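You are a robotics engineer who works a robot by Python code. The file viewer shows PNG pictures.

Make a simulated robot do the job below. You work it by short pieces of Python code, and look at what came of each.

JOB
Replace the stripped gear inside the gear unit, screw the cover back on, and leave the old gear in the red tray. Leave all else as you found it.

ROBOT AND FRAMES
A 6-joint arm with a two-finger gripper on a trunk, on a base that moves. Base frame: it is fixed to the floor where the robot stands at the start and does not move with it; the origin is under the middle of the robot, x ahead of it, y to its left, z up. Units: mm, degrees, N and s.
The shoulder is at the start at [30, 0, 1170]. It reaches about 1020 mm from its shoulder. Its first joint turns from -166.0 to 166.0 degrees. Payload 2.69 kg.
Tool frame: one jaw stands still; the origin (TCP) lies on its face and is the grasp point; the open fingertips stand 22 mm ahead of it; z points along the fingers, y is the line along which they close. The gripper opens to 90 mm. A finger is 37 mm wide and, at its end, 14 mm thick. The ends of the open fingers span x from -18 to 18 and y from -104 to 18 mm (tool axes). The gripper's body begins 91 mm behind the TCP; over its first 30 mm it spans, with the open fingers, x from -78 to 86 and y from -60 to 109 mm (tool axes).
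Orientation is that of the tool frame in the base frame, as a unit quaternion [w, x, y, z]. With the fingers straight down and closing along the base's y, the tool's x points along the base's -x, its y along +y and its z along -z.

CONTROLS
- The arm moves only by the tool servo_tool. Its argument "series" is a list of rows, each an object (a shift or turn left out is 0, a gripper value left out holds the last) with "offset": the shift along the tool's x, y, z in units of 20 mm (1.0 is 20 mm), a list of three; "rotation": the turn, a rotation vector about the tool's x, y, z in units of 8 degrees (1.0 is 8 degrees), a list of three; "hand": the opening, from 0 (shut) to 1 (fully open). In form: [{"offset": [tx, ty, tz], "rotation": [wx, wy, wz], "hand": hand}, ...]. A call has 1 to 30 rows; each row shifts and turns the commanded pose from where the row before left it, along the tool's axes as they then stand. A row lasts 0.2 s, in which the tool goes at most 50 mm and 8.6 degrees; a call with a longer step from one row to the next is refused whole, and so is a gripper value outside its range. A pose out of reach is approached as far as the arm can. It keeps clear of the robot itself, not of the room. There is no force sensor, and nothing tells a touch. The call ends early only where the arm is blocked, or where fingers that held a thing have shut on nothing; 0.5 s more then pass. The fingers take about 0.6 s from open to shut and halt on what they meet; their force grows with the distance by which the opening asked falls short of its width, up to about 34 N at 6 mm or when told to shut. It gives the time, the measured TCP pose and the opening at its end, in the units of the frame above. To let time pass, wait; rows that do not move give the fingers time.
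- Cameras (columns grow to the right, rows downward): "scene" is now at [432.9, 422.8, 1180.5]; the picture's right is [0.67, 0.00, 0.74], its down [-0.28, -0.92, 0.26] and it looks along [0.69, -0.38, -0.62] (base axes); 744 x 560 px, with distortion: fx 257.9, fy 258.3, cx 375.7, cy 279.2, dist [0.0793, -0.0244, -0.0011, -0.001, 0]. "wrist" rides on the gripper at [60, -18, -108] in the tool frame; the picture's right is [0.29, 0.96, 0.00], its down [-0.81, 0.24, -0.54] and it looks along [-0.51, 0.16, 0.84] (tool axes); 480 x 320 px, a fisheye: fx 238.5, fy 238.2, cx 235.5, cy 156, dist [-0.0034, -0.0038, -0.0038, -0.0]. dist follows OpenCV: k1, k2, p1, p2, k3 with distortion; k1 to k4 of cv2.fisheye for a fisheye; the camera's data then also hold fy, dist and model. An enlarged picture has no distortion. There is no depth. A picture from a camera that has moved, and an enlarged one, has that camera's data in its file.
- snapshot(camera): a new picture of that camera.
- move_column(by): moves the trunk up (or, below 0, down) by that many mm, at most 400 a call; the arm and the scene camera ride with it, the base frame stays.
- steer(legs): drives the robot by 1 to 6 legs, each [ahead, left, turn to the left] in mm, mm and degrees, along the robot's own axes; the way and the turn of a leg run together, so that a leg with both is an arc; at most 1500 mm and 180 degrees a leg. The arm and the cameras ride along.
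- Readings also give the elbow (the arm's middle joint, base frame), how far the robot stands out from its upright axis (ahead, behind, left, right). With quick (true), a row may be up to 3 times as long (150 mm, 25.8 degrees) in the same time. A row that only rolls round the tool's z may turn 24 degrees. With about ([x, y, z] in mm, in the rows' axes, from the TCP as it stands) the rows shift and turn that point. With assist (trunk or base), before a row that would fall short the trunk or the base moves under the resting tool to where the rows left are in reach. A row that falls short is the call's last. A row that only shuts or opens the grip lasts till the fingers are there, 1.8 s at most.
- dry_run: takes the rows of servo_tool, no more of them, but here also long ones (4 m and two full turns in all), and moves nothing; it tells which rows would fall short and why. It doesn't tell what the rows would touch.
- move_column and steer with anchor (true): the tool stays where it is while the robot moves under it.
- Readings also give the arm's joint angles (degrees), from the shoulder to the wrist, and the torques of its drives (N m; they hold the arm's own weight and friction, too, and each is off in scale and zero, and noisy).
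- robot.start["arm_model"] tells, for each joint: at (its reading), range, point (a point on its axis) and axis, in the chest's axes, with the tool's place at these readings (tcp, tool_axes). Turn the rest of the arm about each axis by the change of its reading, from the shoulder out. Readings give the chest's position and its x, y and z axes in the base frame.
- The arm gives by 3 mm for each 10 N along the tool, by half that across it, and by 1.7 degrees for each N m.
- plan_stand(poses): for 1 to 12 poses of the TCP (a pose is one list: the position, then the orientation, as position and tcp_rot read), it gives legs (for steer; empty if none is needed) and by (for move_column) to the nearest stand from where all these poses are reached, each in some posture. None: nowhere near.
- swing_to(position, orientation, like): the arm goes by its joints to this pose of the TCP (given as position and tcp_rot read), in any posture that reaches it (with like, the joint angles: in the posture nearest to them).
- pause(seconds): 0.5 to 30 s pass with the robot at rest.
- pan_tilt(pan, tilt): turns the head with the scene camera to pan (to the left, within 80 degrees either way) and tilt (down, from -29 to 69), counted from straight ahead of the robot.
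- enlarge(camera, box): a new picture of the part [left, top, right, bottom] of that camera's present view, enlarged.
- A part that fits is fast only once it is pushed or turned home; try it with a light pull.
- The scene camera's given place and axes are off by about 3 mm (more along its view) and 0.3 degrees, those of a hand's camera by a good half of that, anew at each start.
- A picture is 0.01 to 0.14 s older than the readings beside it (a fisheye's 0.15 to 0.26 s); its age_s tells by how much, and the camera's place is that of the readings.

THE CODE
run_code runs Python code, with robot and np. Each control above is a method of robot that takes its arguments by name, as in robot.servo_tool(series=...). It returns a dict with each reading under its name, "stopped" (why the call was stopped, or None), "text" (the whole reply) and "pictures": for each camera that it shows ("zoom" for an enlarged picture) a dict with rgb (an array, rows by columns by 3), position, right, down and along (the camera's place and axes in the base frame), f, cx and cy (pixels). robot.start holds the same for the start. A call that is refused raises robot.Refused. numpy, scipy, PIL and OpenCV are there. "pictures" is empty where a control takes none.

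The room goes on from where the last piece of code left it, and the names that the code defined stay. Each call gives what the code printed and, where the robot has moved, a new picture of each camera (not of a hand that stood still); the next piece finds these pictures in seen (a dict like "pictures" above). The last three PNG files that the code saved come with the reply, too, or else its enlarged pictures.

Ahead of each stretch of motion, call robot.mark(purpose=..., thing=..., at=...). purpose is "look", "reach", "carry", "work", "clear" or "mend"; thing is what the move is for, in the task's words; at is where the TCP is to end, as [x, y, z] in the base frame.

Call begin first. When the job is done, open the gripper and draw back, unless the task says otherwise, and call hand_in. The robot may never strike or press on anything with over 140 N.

Request:
begin()

```text
The code runs in /workdir/runs/start0.
time_s: 0.0
position: [362.6, 344.1, 1080.2]
tcp_rot: [0.0, 0.0, 1.0, 0.0]
finger_gap: 89.7
joint angles: [-45.9, 19.3, 0.0, 112.6, 0.0, 48.1, 45.9]
joint torques: [0.82, -18.15, 0.04, -9.75, 0.19, -0.01, -0.29]
elbow: [148.9, 121.9, 1538.6]
trunk travel left (down, up): [-239.0, 301.0]
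robot x, y, heading: [2.2, 4.9, -0.2]
stands out: [459.0, 270.0, 461.0, 270.0]
chest position: [1.9, 1.9, 1169.0]
chest axes: [[1.0, 0.0, -0.002], [0.0, 1.0, -0.0016], [0.002, 0.0016, 1.0]]
head pan, tilt: [-48.0, 22.6]
at 0 s; pictures: scene, wrist
```

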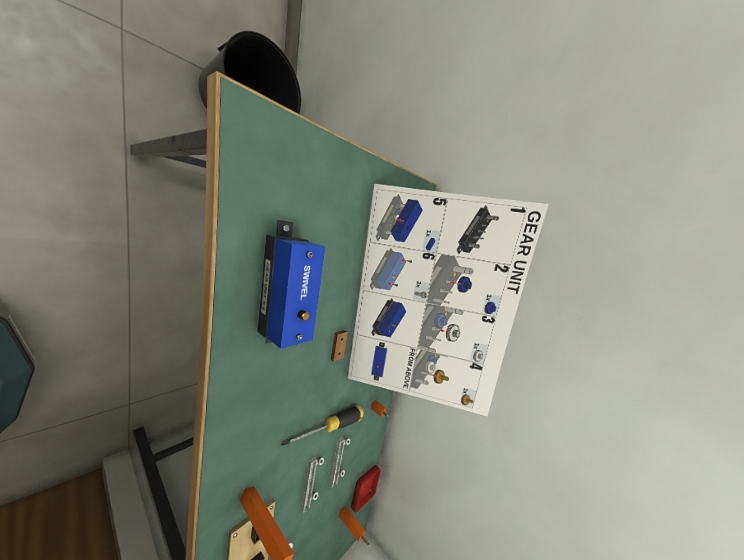

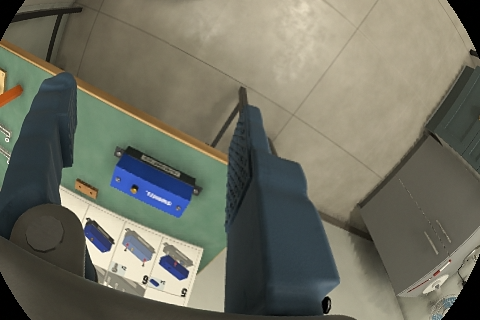

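```python
import json
s=robot.start
for k,v in s.items():
    if k!='pictures': print(k,':',v)
for c,p in s['pictures'].items():
    print(c,{k:v for k,v in p.items() if k!='rgb'})
from PIL import Image
def zoom(cam,box,name,rot=0):
    r=robot.enlarge(camera=cam,box=box)
    p=r['pictures']['zoom']
    im=Image.fromarray(p['rgb'])
    if rot: im=im.rotate(rot,expand=True)
    im.save(name)
    return p
p=zoom('scene',[340,170,560,430],'a.png',90)
print({k:v for k,v in p.items() if k!='rgb'},p['rgb'].shape)
p=zoom('scene',[220,200,380,380],'b.png',90)
p=zoom('scene',[200,380,420,560],'c.png',90)
```

```text
stopped : None
text : time_s: 0.0
position: [362.6, 344.1, 1080.2]
tcp_rot: [0.0, 0.0, 1.0, 0.0]
finger_gap: 89.7
joint angles: [-45.9, 19.3, 0.0, 112.6, 0.0, 48.1, 45.9]
joint torques: [0.82, -18.15, 0.04, -9.75, 0.19, -0.01, -0.29]
elbow: [148.9, 121.9, 1538.6]
trunk travel left (down, up): [-239.0, 301.0]
robot x, y, heading: [2.2, 4.9, -0.2]
stands out: [459.0, 270.0, 461.0, 270.0]
chest position: [1.9, 1.9, 1169.0]
chest axes: [[1.0, 0.0, -0.002], [0.0, 1.0, -0.0016], [0.002, 0.0016, 1.0]]
head pan, tilt: [-48.0, 22.6]
time_s : 0.0
position : [362.6, 344.1, 1080.2]
tcp_rot : [0.0, 0.0, 1.0, 0.0]
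finger_gap : 89.7
joint angles : [-45.9, 19.3, 0.0, 112.6, 0.0, 48.1, 45.9]
joint torques : [0.82, -18.15, 0.04, -9.75, 0.19, -0.01, -0.29]
elbow : [148.9, 121.9, 1538.6]
trunk travel left (down, up) : [-239.0, 301.0]
robot x, y, heading : [2.2, 4.9, -0.2]
stands out : [459.0, 270.0, 461.0, 270.0]
chest position : [1.9, 1.9, 1169.0]
chest axes : [[1.0, 0.0, -0.002], [0.0, 1.0, -0.0016], [0.002, 0.0016, 1.0]]
head pan, tilt : [-48.0, 22.6]
arm_model : {'at': [-45.92, 19.28, 0.0, 112.58, -0.03, 48.08, 45.93], 'range': [[-164.0, 164.0], [-84.0, 118.0], [0.0, 0.0], [2.0, 147.0], [-164.0, 164.0], [-115.0, 115.0], [-172.0, 172.0]], 'point': [[28.0, -1.6, -172.4], [27.7, -1.9, 0.7], [55.4, 26.8, 115.7], [146.1, 120.5, 371.0], [226.6, 203.7, 320.7], [358.9, 340.2, 151.3], [359.1, 340.3, 81.3]], 'axis': [[0.002, 0.0016, -1.0], [-0.7184, 0.6957, -0.0003], [0.0, 0.0, 0.0], [-0.7184, 0.6957, -0.0003], [0.5195, 0.5361, -0.6654], [-0.7186, 0.6954, -0.0006], [0.003, 0.0021, -1.0]], 'slides': [False, False, False, False, False, False, False], 'tcp': [359.6, 340.7, -86.7], 'tool_axes': [[-1.0, -0.0001, -0.003], [-0.0001, 1.0, 0.0021], [0.003, 0.0021, -1.0]]}
scene {'position': array([ 432.9,  422.8, 1180.5]), 'right': array([0.6701, 0.0009, 0.7423]), 'down': array([-0.285 , -0.923 ,  0.2584]), 'along': array([ 0.6854, -0.3847, -0.6182]), 'f': 257.9, 'cx': 375.7, 'cy': 279.2, 'fy': 258.3, 'dist': array([ 0.0793, -0.0244, -0.0011, -0.001 ,  0.    ]), 'model': 'radial', 'age_s': 0.09}
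wrist {'position': array([ 303.6,  325.8, 1190. ]), 'right': array([-0.2868,  0.958 , -0.0018]), 'down': array([0.8096, 0.2434, 0.5342]), 'along': array([ 0.5122,  0.1518, -0.8453]), 'f': 238.5, 'cx': 235.5, 'cy': 156.0, 'fy': 238.2, 'dist': array([-0.0034, -0.0038, -0.0038, -0.    ]), 'model': 'fisheye', 'age_s': 0.234}
{'position': array([ 432.9,  422.8, 1180.5]), 'right': array([0.6701, 0.0009, 0.7423]), 'down': array([-0.285 , -0.923 ,  0.2584]), 'along': array([ 0.6854, -0.3847, -0.6182]), 'f': 571.9, 'cx': 213.2, 'cy': 237.9, 'age_s': 0.09} (564, 744, 3)
at 0 s; pictures: a.png, b.png, c.png
```

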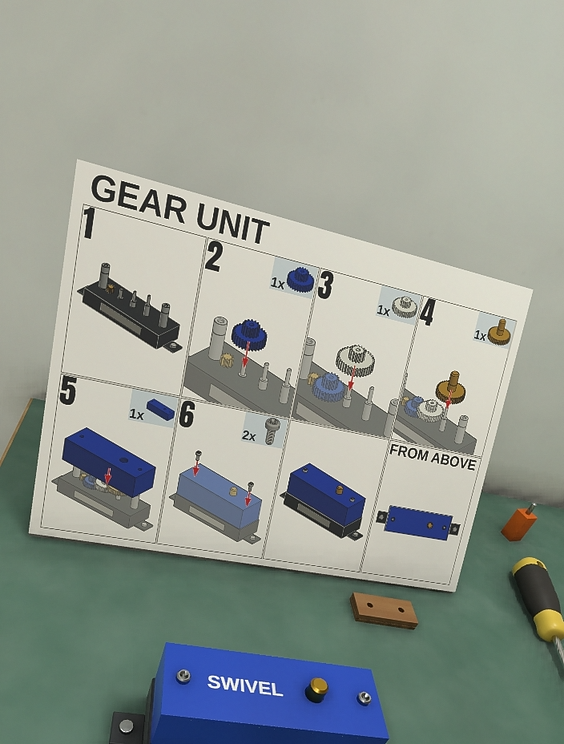

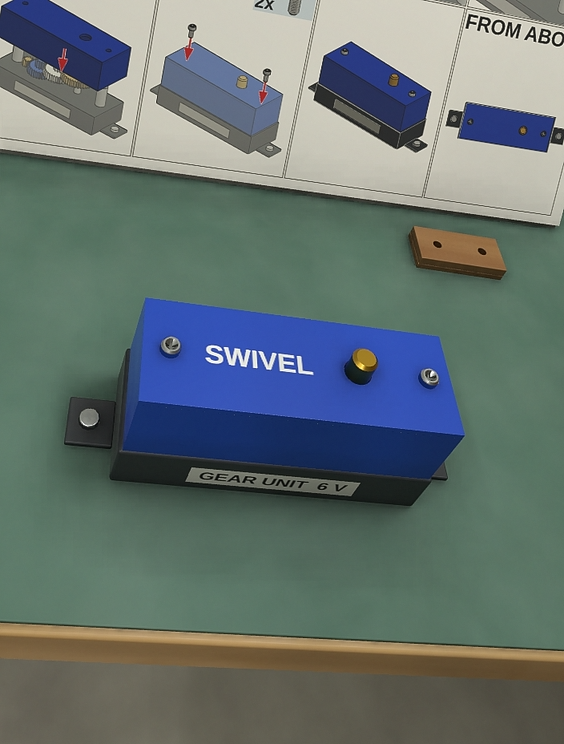

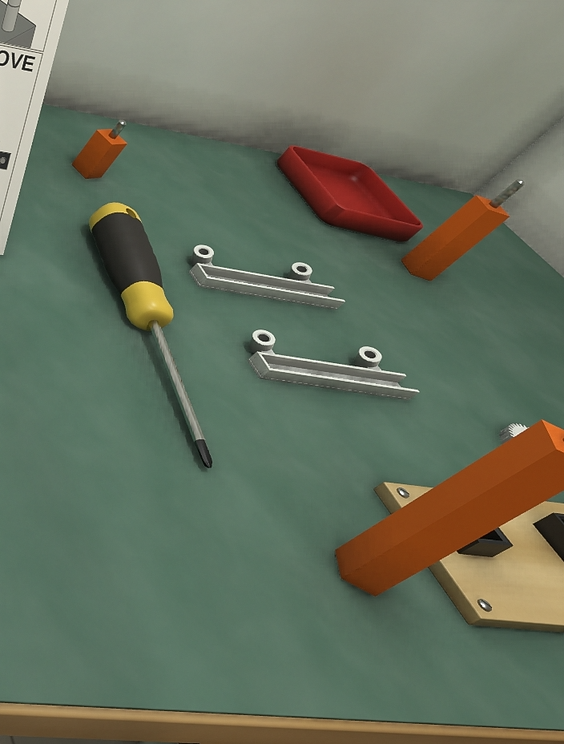

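```python
p=zoom('scene',[410,235,520,365],'a.png',90)
p=zoom('scene',[355,180,455,300],'b.png',90)
p=zoom('scene',[280,300,330,360],'c.png',90)
```

```text
at 0 s; pictures: a.png, b.png, c.png
```

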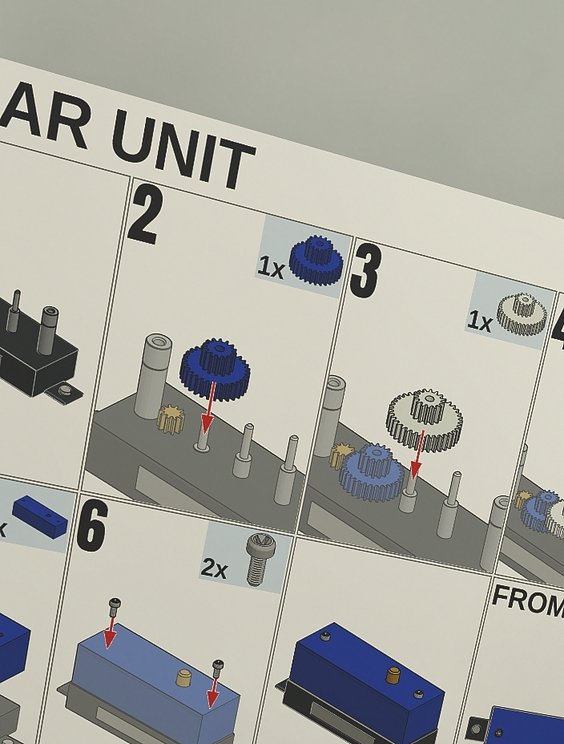

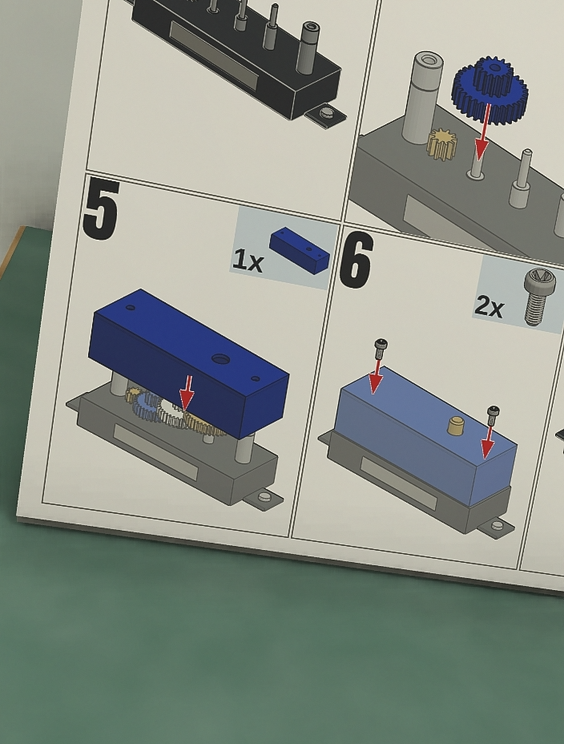

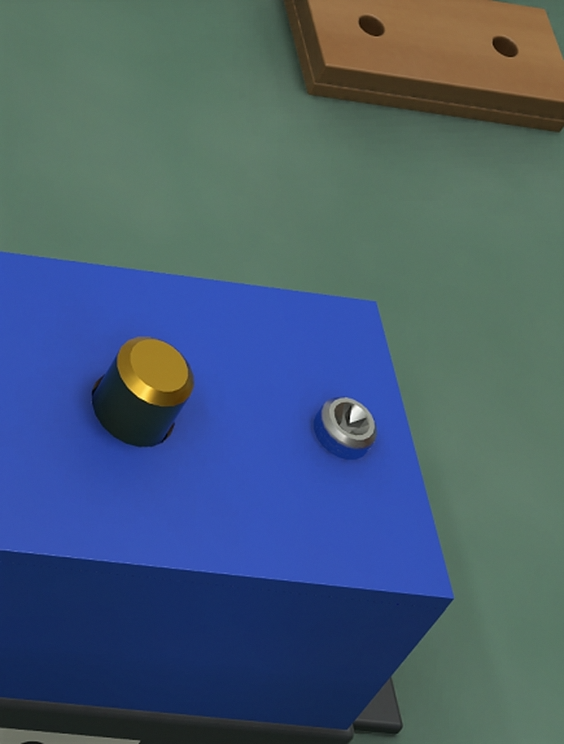

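```python
robot.mark(purpose="look",thing="bench with spare gears and tools",at=[362.6,344.1,1080.2])
P0=robot.start['pictures']['scene']
W0=robot.start['pictures']['wrist']
r=robot.pan_tilt(pan=-75,tilt=28)
print(r['text'])
p=robot.snapshot(camera='scene')['pictures']['scene']
print({k:v for k,v in p.items() if k!='rgb'})
```

```text
time_s: 1.3
position: [362.8, 344.2, 1079.8]
tcp_rot: [0.0, 0.0, 1.0, 0.0]
finger_gap: 89.7
joint angles: [-45.9, 19.4, 0.0, 112.5, 0.0, 48.1, 45.9]
joint torques: [1.68, -18.2, -0.6, -10.78, 0.09, 0.04, -0.42]
elbow: [148.5, 122.4, 1537.5]
trunk travel left (down, up): [-239.0, 301.0]
robot x, y, heading: [2.2, 4.9, -0.2]
stands out: [460.0, 270.0, 460.0, 270.0]
chest position: [1.9, 1.9, 1169.0]
chest axes: [[1.0, 0.0, -0.002], [0.0, 1.0, -0.0016], [0.002, 0.0016, 1.0]]
head pan, tilt: [-75.0, 27.9]
{'position': array([ 452.4,  414.6, 1218.5]), 'right': array([0.2602, 0.002 , 0.9655]), 'down': array([-0.4518, -0.8835,  0.1236]), 'along': array([ 0.8533, -0.4684, -0.229 ]), 'f': 257.9, 'cx': 375.7, 'cy': 279.2, 'fy': 258.3, 'dist': array([ 0.0793, -0.0244, -0.0011, -0.001 ,  0.    ]), 'model': 'radial', 'age_s': 0.072}
at 1 s; pictures: scene, wrist
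```

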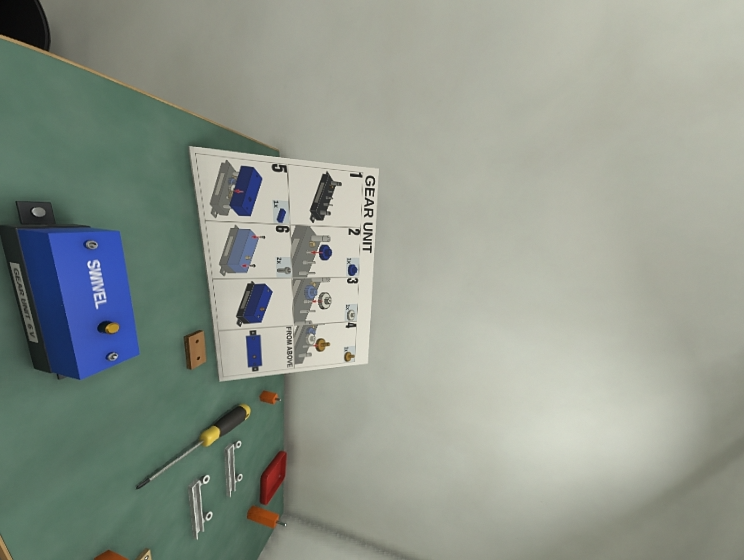

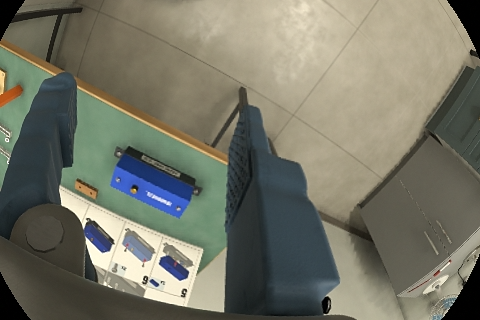

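```python
P1=p
r=robot.pan_tilt(pan=-40,tilt=52)
p=robot.snapshot(camera='scene')['pictures']['scene']
P2=p
print({k:v for k,v in p.items() if k!='rgb'})
Image.fromarray(p['rgb']).rotate(90,expand=True).resize((1120,1488),Image.LANCZOS).save('a.png')
```

```text
{'position': array([ 412.6,  379. , 1184.7]), 'right': array([0.7666, 0.0015, 0.6421]), 'down': array([-0.5058, -0.6146,  0.6053]), 'along': array([ 0.3956, -0.7888, -0.4704]), 'f': 257.9, 'cx': 375.7, 'cy': 279.2, 'fy': 258.3, 'dist': array([ 0.0793, -0.0244, -0.0011, -0.001 ,  0.    ]), 'model': 'radial', 'age_s': 0.088}
at 3 s; pictures: scene, wrist, a.png
```

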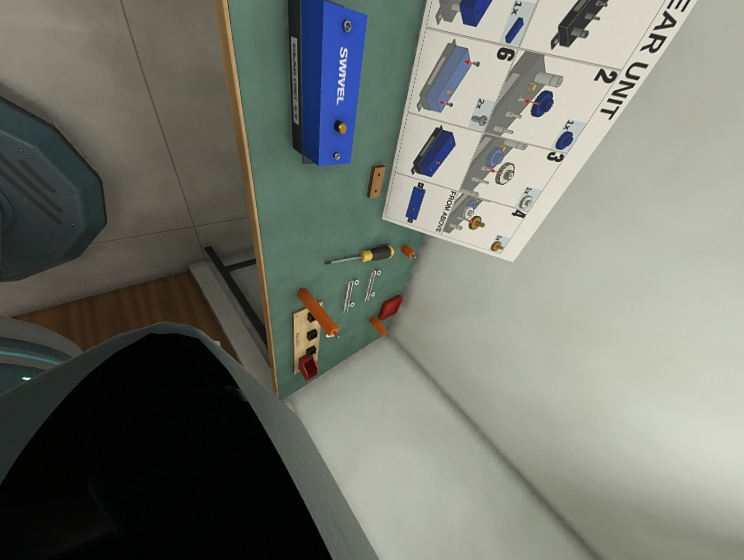

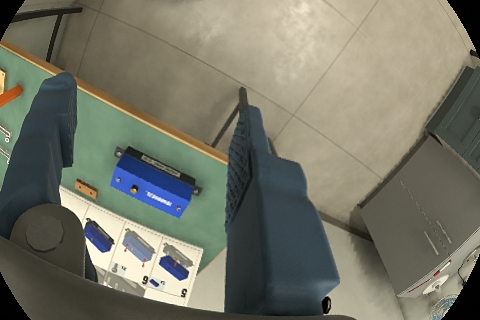

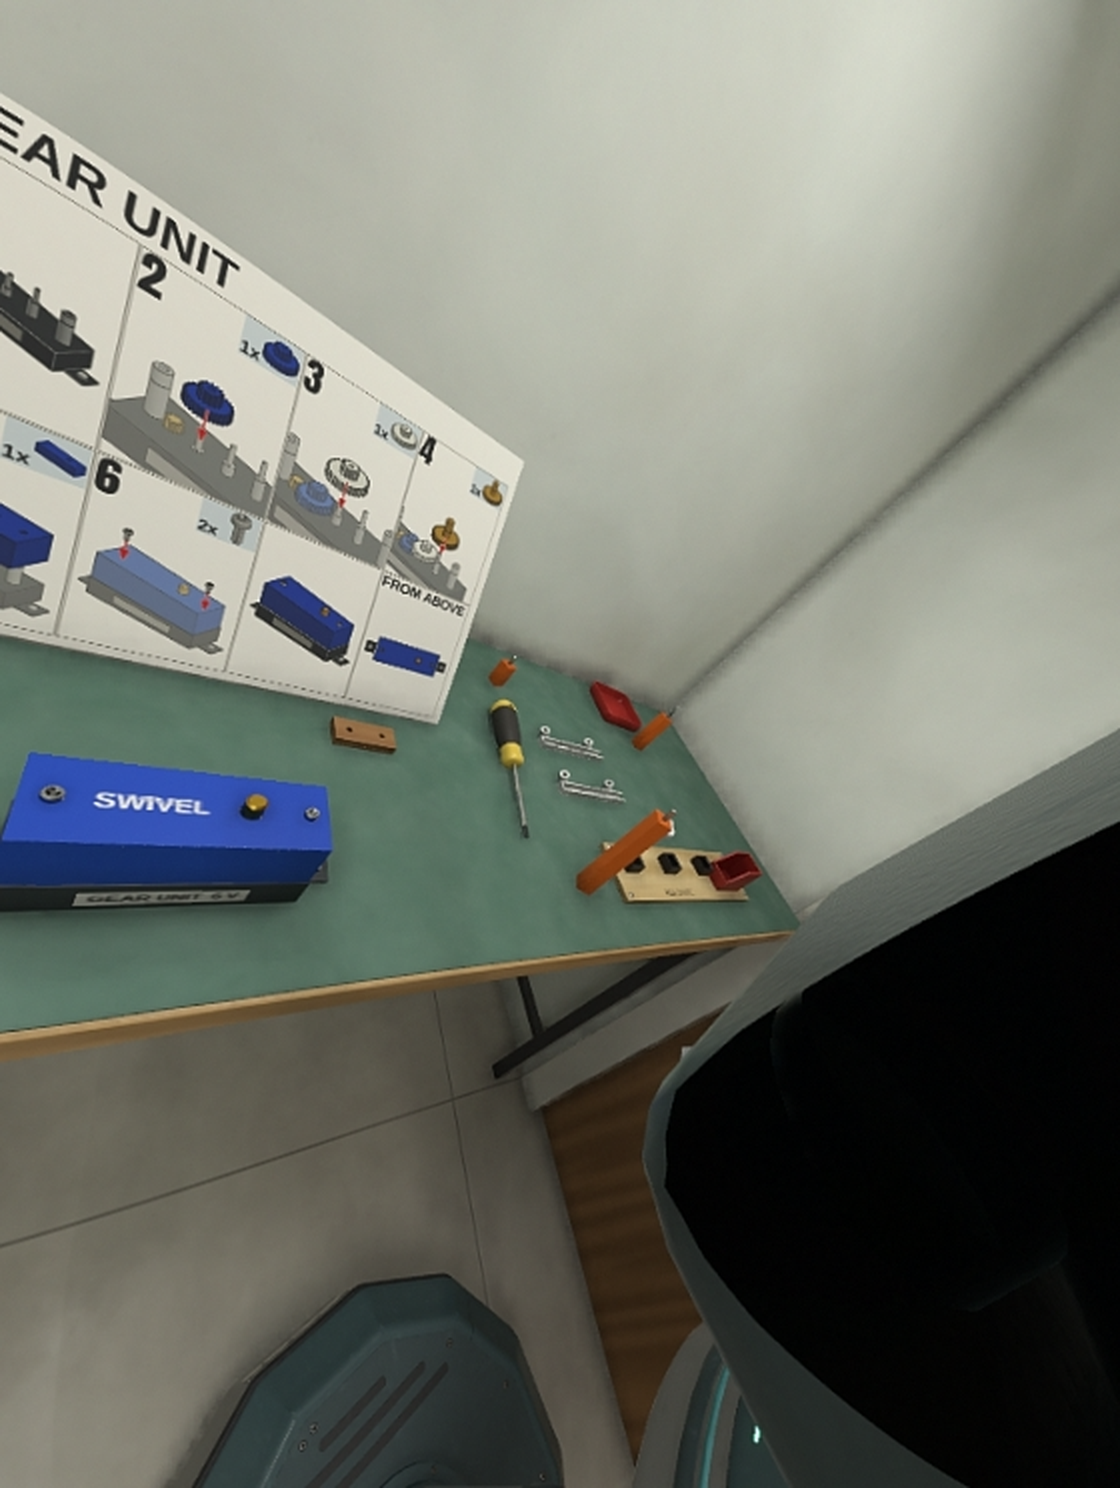

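```python
Z2a=zoom('scene',[270,280,370,390],'a.png',90)
Z2b=zoom('scene',[320,235,425,345],'b.png',90)
Z2c=zoom('scene',[270,100,400,240],'c.png',90)
print(Z2a['f'],Z2b['f'])
```

```text
1341.9 1329.9
at 3 s; pictures: a.png, b.png, c.png
```

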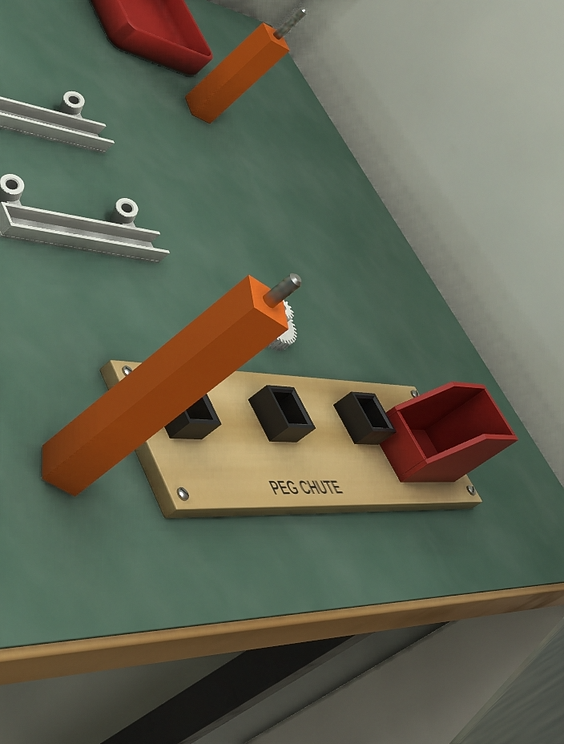

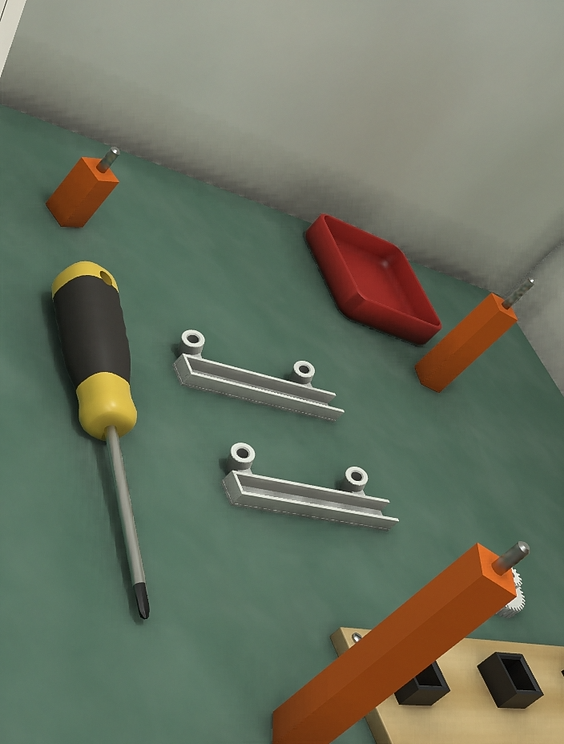

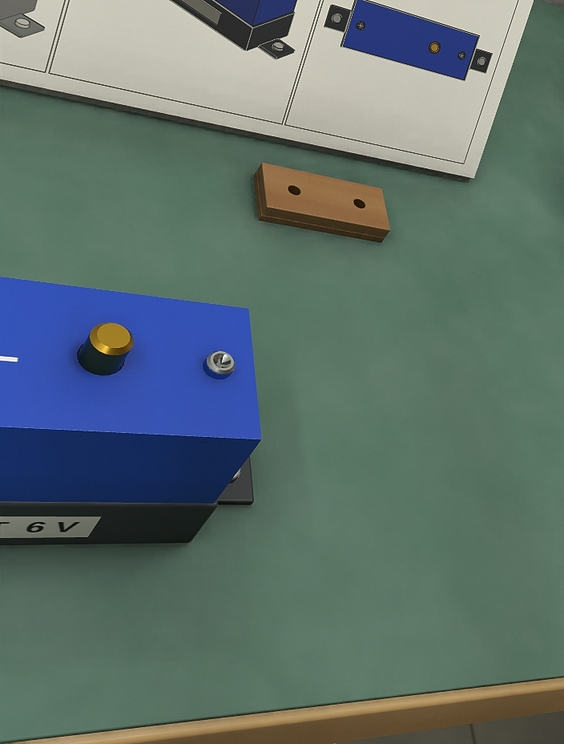

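```python
import cv2
from scipy.spatial.transform import Rotation as Rot
from scipy.optimize import least_squares
np.set_printoptions(precision=2,suppress=True,linewidth=160)
def camR(p):
    R=np.array([p['right'],p['down'],p['along']],float).T
    u,_,vt=np.linalg.svd(R); return u@vt
def Kof(p): return np.array([[p['f'],0,p['cx']],[0,p.get('fy',p['f']),p['cy']],[0,0,1.]])
def ray(p,uv):
    uv=np.array(uv,float).reshape(-1,1,2); K=Kof(p); m=p.get('model')
    if m=='fisheye': n=cv2.fisheye.undistortPoints(uv,K,np.array(p['dist'],float))
    elif m=='radial': n=cv2.undistortPointsIter(uv,K,np.array(p['dist'],float),None,None,(3,100,1e-9)) if hasattr(cv2,'undistortPointsIter') else cv2.undistortPoints(uv,K,np.array(p['dist'],float))
    else: n=(uv-K[:2,2])/[K[0,0],K[1,1]]
    n=n.reshape(-1,2); d=np.c_[n,np.ones(len(n))]@camR(p).T
    d/=np.linalg.norm(d,axis=1)[:,None]
    return d[0] if len(d)==1 else d
def proj(p,X):
    X=np.array(X,float).reshape(-1,3); c=(X-p['position'])@camR(p); K=Kof(p); m=p.get('model')
    if m=='fisheye': uv=cv2.fisheye.projectPoints(c.reshape(-1,1,3),np.zeros(3),np.zeros(3),K,np.array(p['dist'],float))[0]
    elif m=='radial': uv=cv2.projectPoints(c,np.zeros(3),np.zeros(3),K,np.array(p['dist'],float))[0]
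    else: uv=c[:,:2]/c[:,2:]*[K[0,0],K[1,1]]+K[:2,2]
    uv=uv.reshape(-1,2); return uv[0] if len(uv)==1 else uv
def onz(p,uv,z):
    d=ray(p,uv); o=np.array(p['position'])
    return o+d*((z-o[2])/d[...,2])[...,None]
def tri(*obs):
    A=np.zeros((3,3));b=np.zeros(3);L=[]
    for p,uv in obs:
        d=ray(p,uv);M=np.eye(3)-np.outer(d,d);A+=M;b+=M@p['position'];L.append((M,p['position']))
    X=np.linalg.solve(A,b); return X,np.array([np.linalg.norm(M@(X-o)) for M,o in L])
def unrot(p,xy):
    # pixel in a picture turned 90 deg CCW -> original pixel
    xy=np.array(xy,float); W=p['rgb'].shape[1]
    return np.stack([W-1-xy[...,1],xy[...,0]],-1)
ZW=zoom('wrist',[70,130,210,230],'a.png')
print({k:v for k,v in ZW.items() if k!='rgb'},ZW['rgb'].shape)
print(tri((P0,(304,315)),(P1,(113,327)),(P2,(343,127.5)),(W0,(134,190))))
print(tri((P0,(221,72)),(W0,(228,163))))
print(tri((P0,(349,378)),(P1,(219,381)),(P2,(383,219))))
```

```text
{'position': array([ 303.8,  326. , 1189.7]), 'right': array([-0.29,  0.96, -0.  ]), 'down': array([0.81, 0.24, 0.53]), 'along': array([ 0.51,  0.15, -0.85]), 'f': 627.0, 'cx': 547.4, 'cy': 158.7, 'age_s': 0.233} (480, 480, 3)
(array([607.11, 230.62, 886.07]), array([1.49, 1.99, 3.48, 3.88]))
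(array([492.47, 418.94, 961.11]), array([63.2, 63.2]))
(array([710.88,  19.88, 853.55]), array([1.13, 1.24, 1.39]))
at 3 s; pictures: a.png
```

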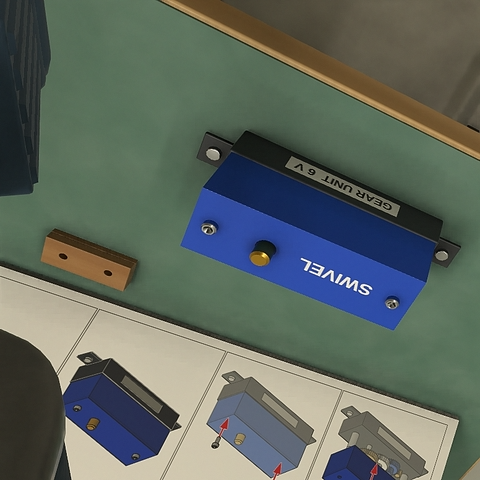

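```python
for n,a,b in [('brass',(260,259),(111,335)),('screwR',(209,229),(222,360)),('cornerFarR',(181,245),(249,309)),('cornerNearR',(205,187),(261,438)),('holeR',(63,257),(359,203)),('holeL',(108,273),(294,190)),('lugcorner',(206,131),(253,502))]:
    print(n,tri((ZW,a),(Z2c,unrot(Z2c,b))))
```

```text
brass (array([614.77, 227.27, 881.61]), array([2.49, 2.49]))
screwR (array([604.55, 192.74, 875.61]), array([2.33, 2.33]))
cornerFarR (array([627.25, 173.74, 871.79]), array([2.43, 2.43]))
cornerNearR (array([574.24, 188.49, 872.65]), array([2.06, 2.06]))
holeR (array([729.15,  54.62, 810.93]), array([2.61, 2.61]))
holeL (array([738.36,  86.7 , 809.75]), array([2.52, 2.52]))
lugcorner (array([584.  , 158.14, 802.06]), array([2.44, 2.44]))
at 3 s; pictures: none, as the robot has not moved
```

```python
from PIL import ImageDraw
def ortho(p,z,x0,x1,y0,y1,res=1.0,grid=100,name=None):
    xs=np.arange(x1,x0,-res); ys=np.arange(y1,y0,-res)
    X,Y=np.meshgrid(xs,ys,indexing='ij')
    P=np.stack([X,Y,np.full_like(X,z)],-1).reshape(-1,3).astype(float)
    uv=proj(p,P).reshape(X.shape+(2,)).astype(np.float32)
    c=((P-p['position'])@camR(p)); bad=(c[:,2]/np.linalg.norm(c,axis=1)<0.45).reshape(X.shape)
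    uv[bad]=-10
    im=cv2.remap(p['rgb'],uv[...,0],uv[...,1],cv2.INTER_CUBIC)
    im=Image.fromarray(im); d=ImageDraw.Draw(im,'RGBA')
    if grid:
        for x in np.arange(np.ceil(x0/grid)*grid,x1,grid):
            r=(x1-x)/res; d.line([(0,r),(im.width,r)],fill=(255,255,0,70)); d.text((2,r),'x%g'%x,fill=(255,255,0,255))
        for y in np.arange(np.ceil(y0/grid)*grid,y1,grid):
            c=(y1-y)/res; d.line([(c,0),(c,im.height)],fill=(255,255,0,70)); d.text((c,2),'y%g'%y,fill=(255,255,0,255))
    if name: im.save(name)
    return im
ortho(P0,800,250,1250,-750,750,1.25,name='a.png')
ortho(P2,800,250,1250,-750,750,1.25,name='b.png')
for n,pp,xy in [('tip',Z2b,(145,617)),('hend',Z2b,(85,268)),('gear',Z2b,(510,598)),('postT',Z2a,(60,480)),('postM',Z2b,(432,380)),('postS',Z2b,(68,215)),('tray',Z2b,(365,290))]:
    print(n,onz(pp,unrot(pp,xy),805))
```

```text
tip [577.56 -70.79 805.  ]
hend [ 797.31 -177.94  805.  ]
gear [ 534.78 -382.15  805.  ]
postT [ 500.47 -114.22  805.  ]
postM [ 708.23 -483.16  805.  ]
postS [ 841.34 -192.54  805.  ]
tray [ 796.49 -481.5   805.  ]
at 3 s; pictures: a.png, b.png
```

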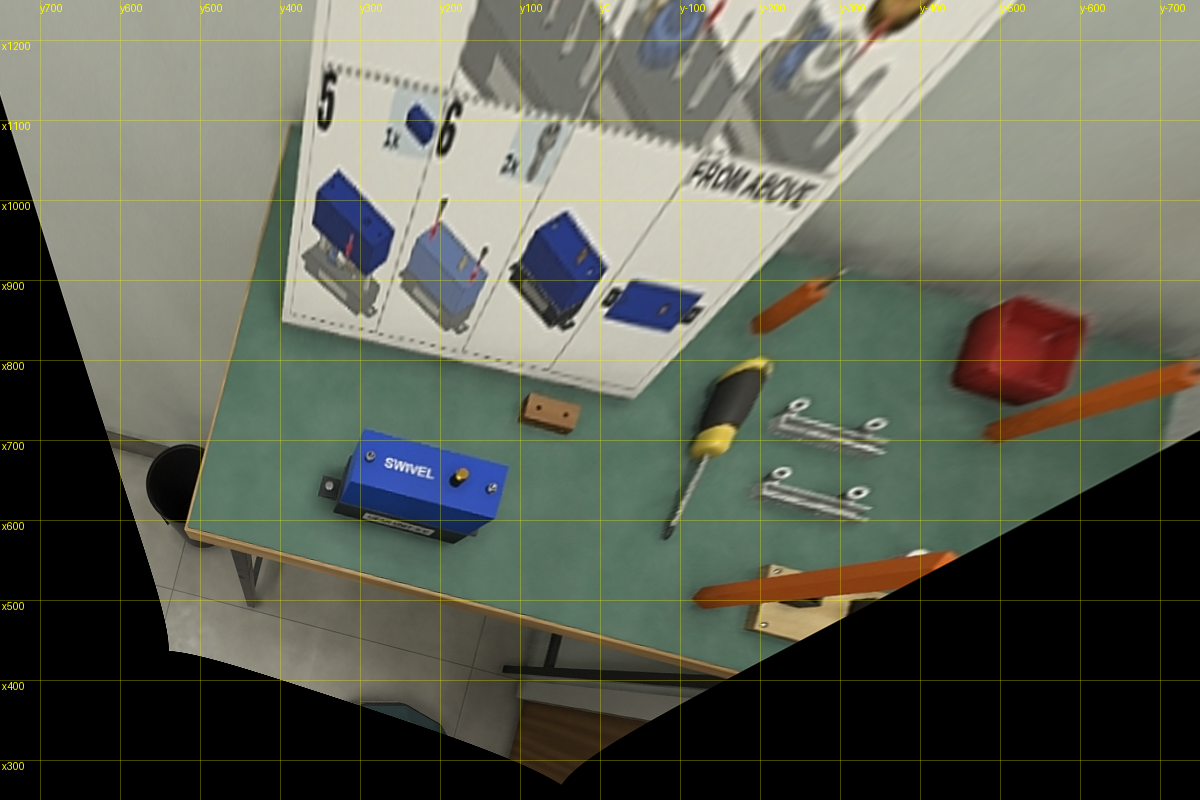

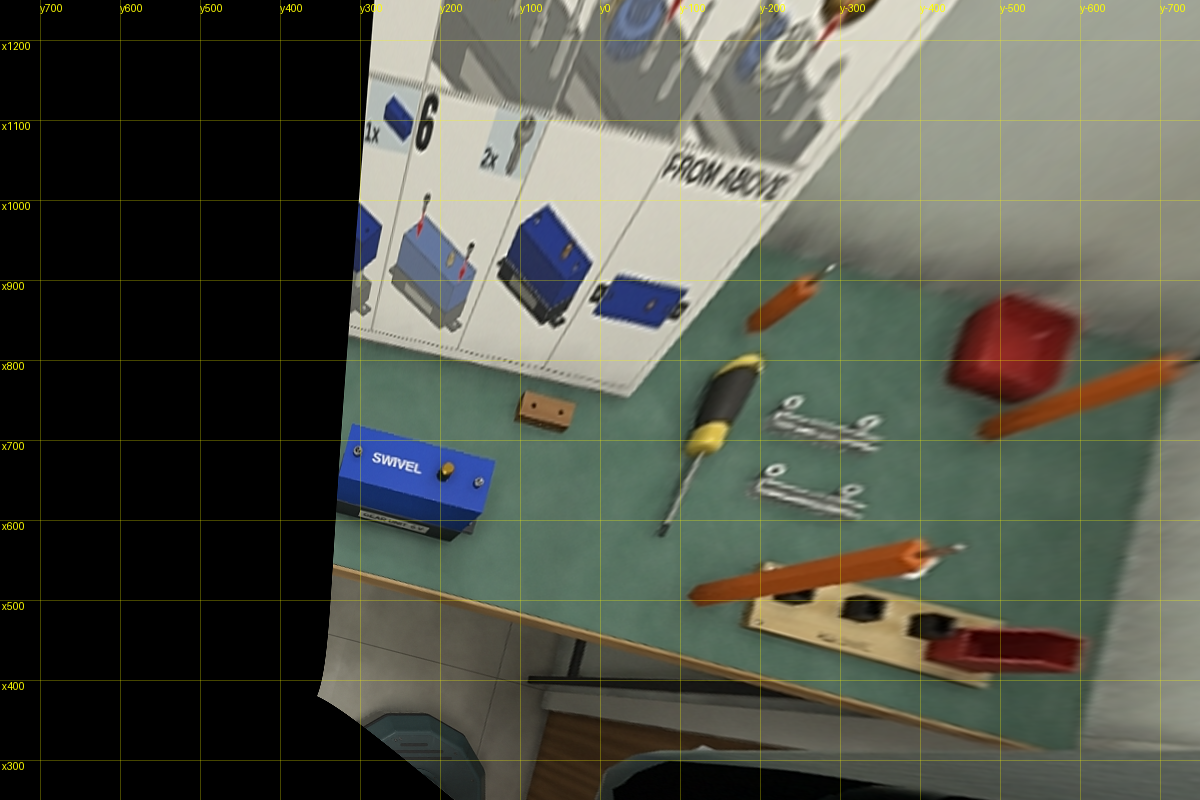

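```python
ZJ1=zoom('wrist',[0,60,160,300],'a.png')
ZJ2=zoom('wrist',[170,70,350,320],'b.png')
Image.fromarray(W0['rgb']).resize((1440,960),Image.LANCZOS).point(lambda v:min(255,int(255*(v/255)**0.6))).save('c.png')
for f in 'ab':
    Image.open(f+'.png').resize((960,960),Image.LANCZOS).point(lambda v:min(255,int(255*(v/255)**0.6))).save(f+'.png')
```

```text
at 3 s; pictures: c.png, a.png, b.png
```

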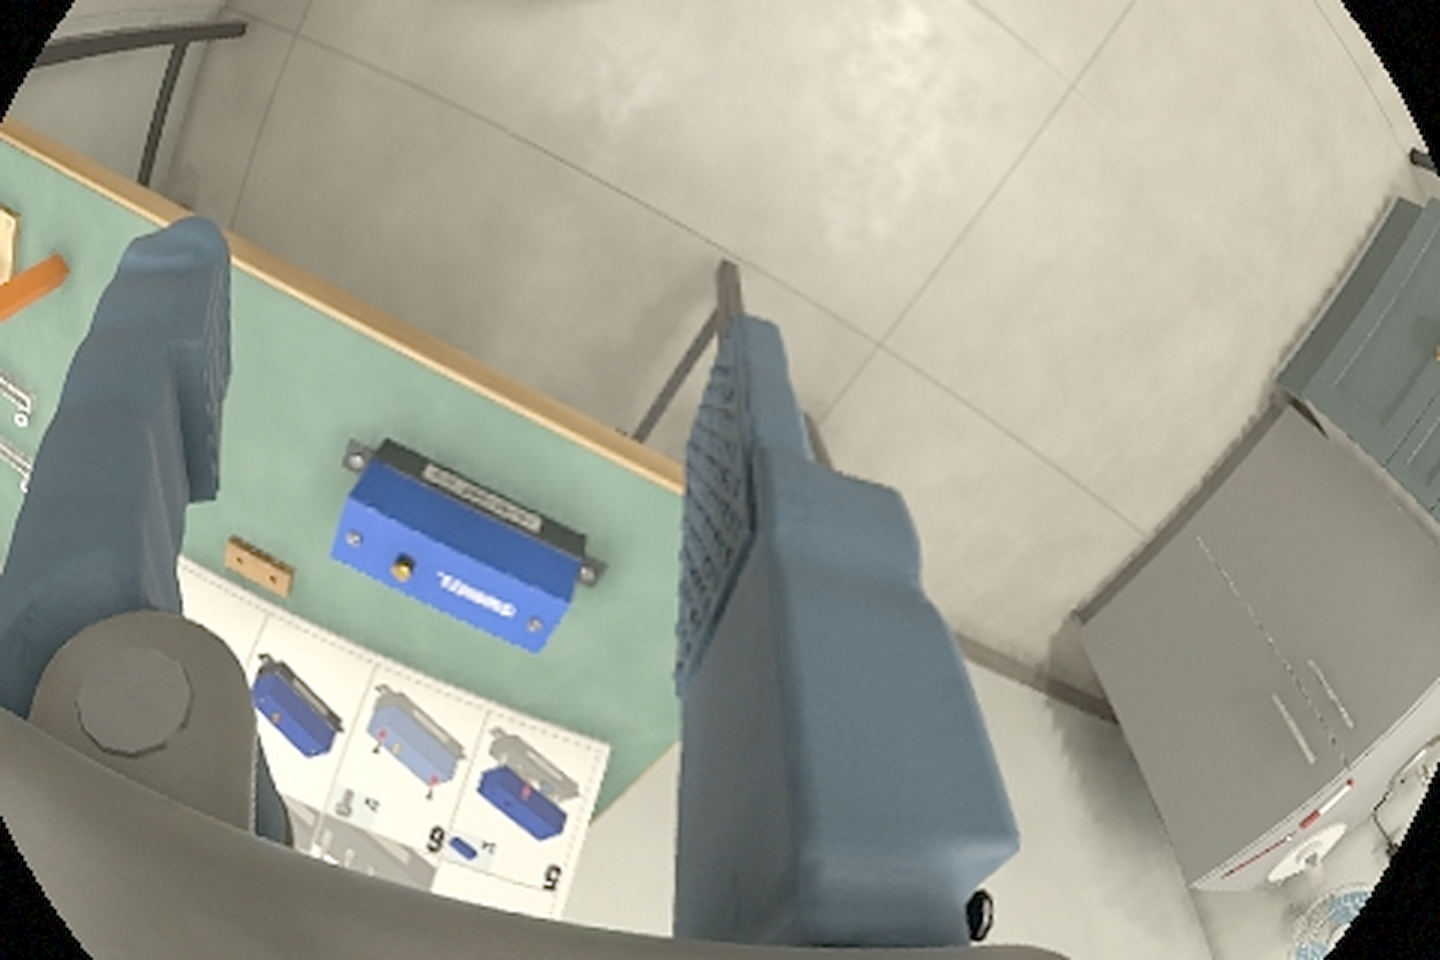

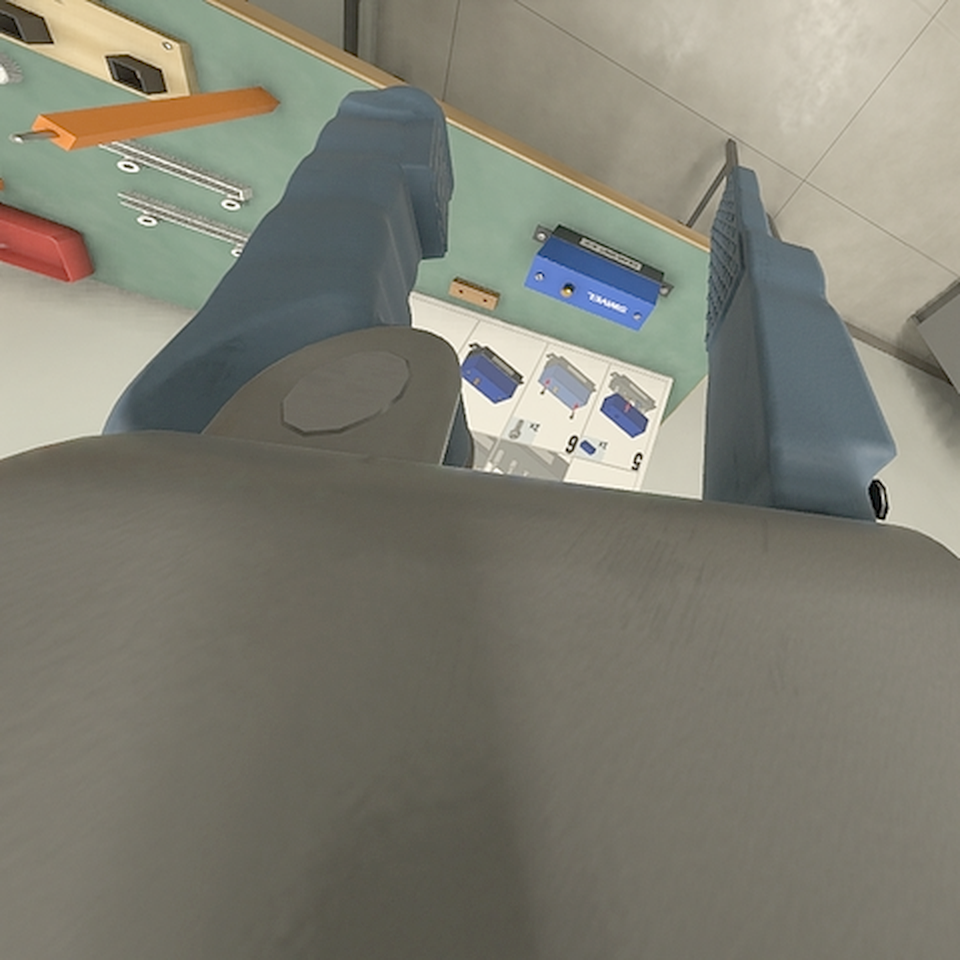

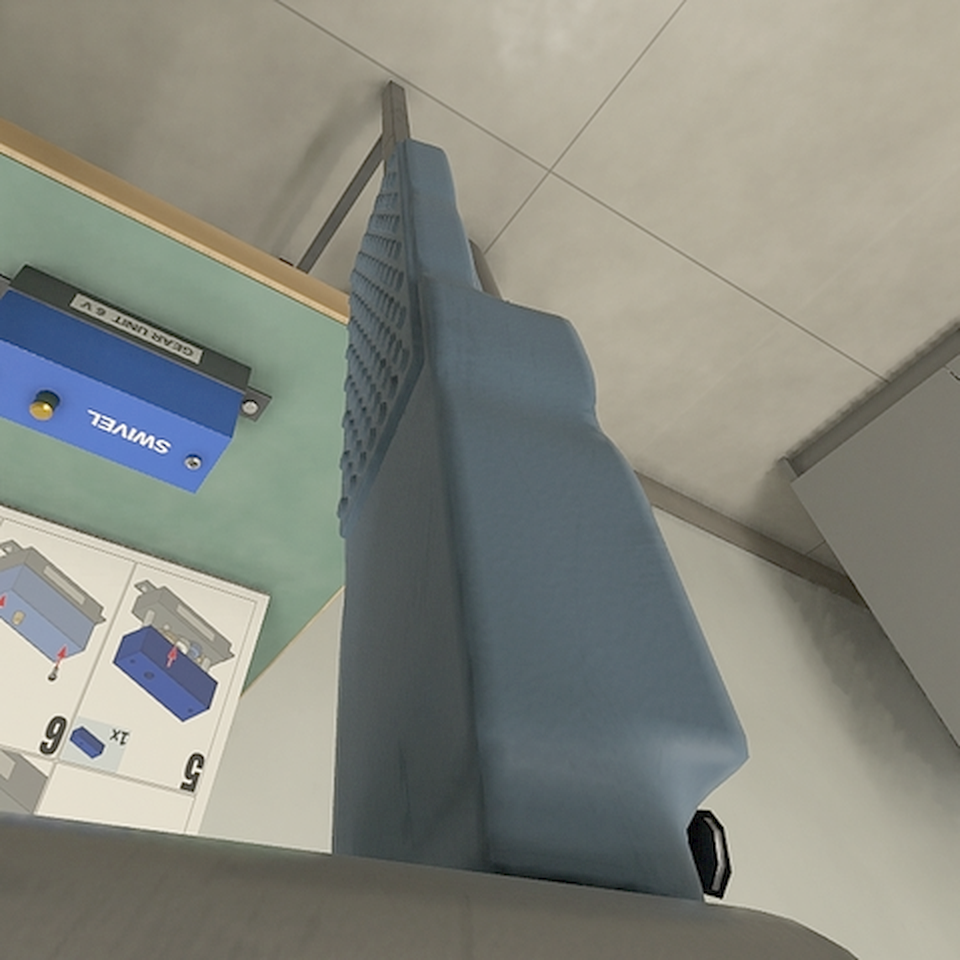

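```python
def q2R(q): return Rot.from_quat([q[1],q[2],q[3],q[0]]).as_matrix()
def R2q(R):
    q=Rot.from_matrix(R).as_quat(); return [float(q[3]),float(q[0]),float(q[1]),float(q[2])]
def totool(p,pos,R):
    q=dict(p); q['position']=R.T@(np.array(p['position'])-pos)
    for k in ('right','down','along'): q[k]=R.T@np.array(p[k])
    return q
def onplane(p,uv,n,c):
    d=ray(p,uv);o=np.array(p['position']);n=np.array(n,float)
    return o+d*((c-o@n)/(d@n))[...,None]
r=robot.snapshot(camera='wrist'); print(r.keys()); print(r['text'])
pos=np.array([362.8,344.2,1079.8]);R=q2R([0,0,1,0])
T2=totool(ZJ2,pos,R);T1=totool(ZJ1,pos,R)
print(T2['position'])
for uv in [(405,140),(385,160),(352,275),(338,520),(412,350),(408,280)]:
    print(uv,onplane(T2,np.array(uv)/2,[0,1,0],0))
for uv in [(345,394),(400,87),(440,105),(350,92),(428,165),(440,255),(452,195),(420,258)]:
    print(uv,[onplane(T1,np.array(uv)/2,[1,0,0],x) for x in (-10,0,10,18,35)])
```

```text
dict_keys(['stopped', 'text', 'taken', 'pictures'])
taken
[  59.   -18.2 -109.9]
(405, 140) [18.14  0.   12.35]
(385, 160) [ 7.06  0.   29.84]
(352, 275) [-17.06   0.    22.57]
(338, 520) [-18.29   0.   -42.22]
(412, 350) [ 13.83   0.   -44.33]
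(408, 280) [ 14.31   0.   -29.68]
(345, 394) [array([-10.  , -64.35, -75.71]), array([  0.  , -57.67, -80.66]), array([ 10.  , -50.98, -85.62]), array([ 18.  , -45.62, -89.58]), array([ 35.  , -34.25, -98.01])]
(400, 87) [array([ -10.  , -162.1 ,   69.08]), array([   0.  , -141.25,   43.14]), array([  10.  , -120.39,   17.2 ]), array([  18.  , -103.71,   -3.55]), array([ 35.  , -68.25, -47.65])]
(440, 105) [array([ -10.  , -138.47,   60.64]), array([   0.  , -121.04,   35.93]), array([  10.  , -103.61,   11.21]), array([ 18.  , -89.67,  -8.56]), array([ 35.  , -60.03, -50.58])]
(350, 92) [array([ -10.  , -165.72,   47.16]), array([   0.  , -144.34,   24.4 ]), array([  10.  , -122.96,    1.64]), array([  18.  , -105.86,  -16.57]), array([ 35.  , -69.51, -55.27])]
(428, 165) [array([ -10.  , -105.38,    3.99]), array([  0.  , -92.74, -12.51]), array([ 10.  , -80.11, -29.02]), array([ 18.  , -70.  , -42.22]), array([ 35.  , -48.52, -70.28])]
(440, 255) [array([-10.  , -73.84, -38.32]), array([  0.  , -65.77, -48.7 ]), array([ 10.  , -57.71, -59.07]), array([ 18.  , -51.26, -67.37]), array([ 35.  , -37.55, -85.  ])]
(452, 195) [array([-10.  , -88.44, -10.48]), array([  0.  , -78.26, -24.89]), array([ 10.  , -68.08, -39.29]), array([ 18.  , -59.94, -50.82]), array([ 35.  , -42.63, -75.32])]
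(420, 258) [array([-10.  , -76.83, -40.88]), array([  0.  , -68.33, -50.88]), array([ 10.  , -59.83, -60.89]), array([ 18.  , -53.04, -68.89]), array([ 35.  , -38.59, -85.89])]
at 3 s; pictures: none, as the robot has not moved
```

```python
AM=robot.start['arm_model']
J0=np.array(AM['at']);JP=np.array(AM['point']);JA=np.array(AM['axis']);JR=np.array(AM['range'])
IDX=[0,1,3,4,5,6]
def fk(q,full=False):
    R=np.eye(3);t=np.zeros(3);pts=[]
    for i in IDX:
        pts.append(R@JP[i]+t)
        Ri=Rot.from_rotvec(JA[i]/np.linalg.norm(JA[i])*np.radians(q[i]-J0[i])).as_matrix()
        t=t+R@(JP[i]-Ri@JP[i]);R=R@Ri
    out=(R@np.array(AM['tcp'])+t,R@np.array(AM['tool_axes']).T)
    return out+(pts,) if full else out
def Rz(a): return Rot.from_euler('z',a,degrees=True).as_matrix()
def Ry(a): return Rot.from_euler('y',a,degrees=True).as_matrix()
def Rx(a): return Rot.from_euler('x',a,degrees=True).as_matrix()
def down(az): # fingers down, tool x at azimuth az
    return Rz(az)@np.diag([1.,-1,-1])
def ik(p,R,q0,chest):
    cp,cR=chest; p=cR.T@(np.array(p,float)-cp);R=cR.T@R
    def f(x):
        q=np.zeros(7);q[IDX]=x;a,b=fk(q)
        return np.r_[a-p,Rot.from_matrix(b@R.T).as_rotvec()*300]
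    s=least_squares(f,np.array(q0,float)[IDX],method='lm');q=np.zeros(7);q[IDX]=s.x
    return q,np.linalg.norm(s.fun)
def interp(a,b,t):
    rv=Rot.from_matrix(a[1].T@b[1]).as_rotvec()
    return (np.array(a[0])*(1-t)+np.array(b[0])*t,a[1]@Rot.from_rotvec(rv*t).as_matrix())
def ikpath(poses,q,chest,n=6):
    for a,b in zip(poses[:-1],poses[1:]):
        for t in np.linspace(0,1,n+1)[1:]:
            q,e=ik(*interp(a,b,t),q,chest)
        print(np.array(b[0]),q,round(e,1),'LIMIT' if ((q<JR[:,0])|(q>JR[:,1])).any() else '')
    return q
for bx,by,h,dz in [(80,-60,10,0),(80,-60,10,-80),(50,-110,5,-60)]:
    ch=(np.array([bx,by,1169.+dz]),Rz(h)); print(bx,by,h,dz,'cam',ch[0]+ch[1]@[430,420,10])
    a,b=fk(J0)
    st=(ch[0]+ch[1]@a,ch[1]@b)
    ikpath([st,([755,-157,830],down(156)),([620,-30,950],down(80)),([490,40,830],down(-10)),([490,40,830],down(-10)@Ry(45)),([485,40,825],down(-10)@Ry(85)),([500,80,1000],down(-10)@Ry(60)),([605,193,1080],down(-10)),([640,320,1080],down(-10))],J0,ch)
    ikpath([st,([535,-382,830],down(170)),([780,-465,835],down(150)@Ry(-12))],J0,ch)
```

```text
80 -60 10 0 cam [ 430.54  428.29 1179.  ]
[ 755 -157  830] [18.79 62.46  0.   76.2  -0.19 41.41 15.34] 0.0 
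[620 -30 950] [  6.97  35.97   0.   109.89  -0.19  34.25 103.18] 0.0 
[490  40 830] [ -4.23  43.97   0.   129.12  -0.68   7.03 204.9 ] 0.0 LIMIT
[490  40 830] [-20.22  57.01   0.   146.21  30.57 -63.99 196.31] 0.0 LIMIT
[485  40 825] [ -33.84   85.98    0.    133.69   57.68 -107.87  212.65] 0.0 LIMIT
[ 500   80 1000] [-32.39  31.53   0.   152.88  50.56 -62.67 183.78] 0.0 LIMIT
[ 605  193 1080] [-16.7   28.99   0.    97.1  179.93 -54.05  36.73] 0.0 LIMIT
[ 640  320 1080] [-25.31  41.69   0.    74.51 179.96 -63.94  45.32] 0.0 LIMIT
[ 535 -382  830] [ 47.27  51.64   0.   103.31  -0.35  25.06 -26.96] 0.0 
[ 780 -465  835] [41.35 74.67  0.   48.42  0.19 44.94 -1.49] 0.0 
80 -60 10 -80 cam [ 430.54  428.29 1099.  ]
[ 755 -157  830] [18.78 54.58  0.   78.23 -0.17 47.27 15.33] 0.0 
[620 -30 950] [  6.95  27.96   0.   108.13  -0.15  44.01 103.15] 0.0 
[490  40 830] [ -4.25  31.78   0.   131.22  -0.28  17.13 204.51] 0.0 LIMIT
[490  40 830] [ -20.21   40.66    0.    152.03 -146.12   55.07  369.81] 0.0 LIMIT
[485  40 825] [ -33.81   74.07    0.    144.39 -122.66  107.24  391.59] 0.0 LIMIT
[ 500   80 1000] [ -32.38   13.68    0.    153.41 -120.37   52.67  346.98] 0.0 LIMIT
[ 605  193 1080] [-16.72  24.26   0.    91.42  -0.06  64.46 216.74] 0.0 LIMIT
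[ 640  320 1080] [-25.32  38.31   0.    67.98  -0.04  73.85 225.33] 0.0 LIMIT
[ 535 -382  830] [ 47.25  42.39   0.   105.16  -0.27  32.47 -27.02] 0.0 
[ 780 -465  835] [41.33 67.08  0.   51.4   0.18 49.55 -1.45] 0.0 
50 -110 5 -60 cam [ 441.76  345.88 1119.  ]
[ 755 -157  830] [ 9.02 59.49  0.   71.31 -0.14 49.3  20.07] 0.0 
[620 -30 950] [ -3.36  33.57   0.   101.86  -0.12  44.7  108.44] 0.0 
[490  40 830] [-14.93  37.46   0.   123.36  -0.18  19.32 210.1 ] 0.0 LIMIT
[490  40 830] [ -30.93   44.01    0.    142.93 -138.38   49.92  366.36] 0.0 LIMIT
[485  40 825] [ -42.65   72.49    0.    135.59 -121.3    99.94  383.7 ] 0.0 LIMIT
[ 500   80 1000] [ -40.77   21.62    0.    144.5  -116.15   52.89  345.45] 0.0 LIMIT
[ 605  193 1080] [-24.86  32.25   0.    81.58  -0.04  66.31 219.87] 0.0 LIMIT
[ 640  320 1080] [-32.38  49.14   0.    51.31  -0.02  79.7  227.39] 0.0 LIMIT
[ 535 -382  830] [ 35.8   44.27   0.   105.84  -0.29  29.93 -20.56] 0.0 
[ 780 -465  835] [31.65 68.98  0.   50.72 -1.11 48.38  3.99] 0.0
at 3 s; pictures: none, as the robot has not moved
```

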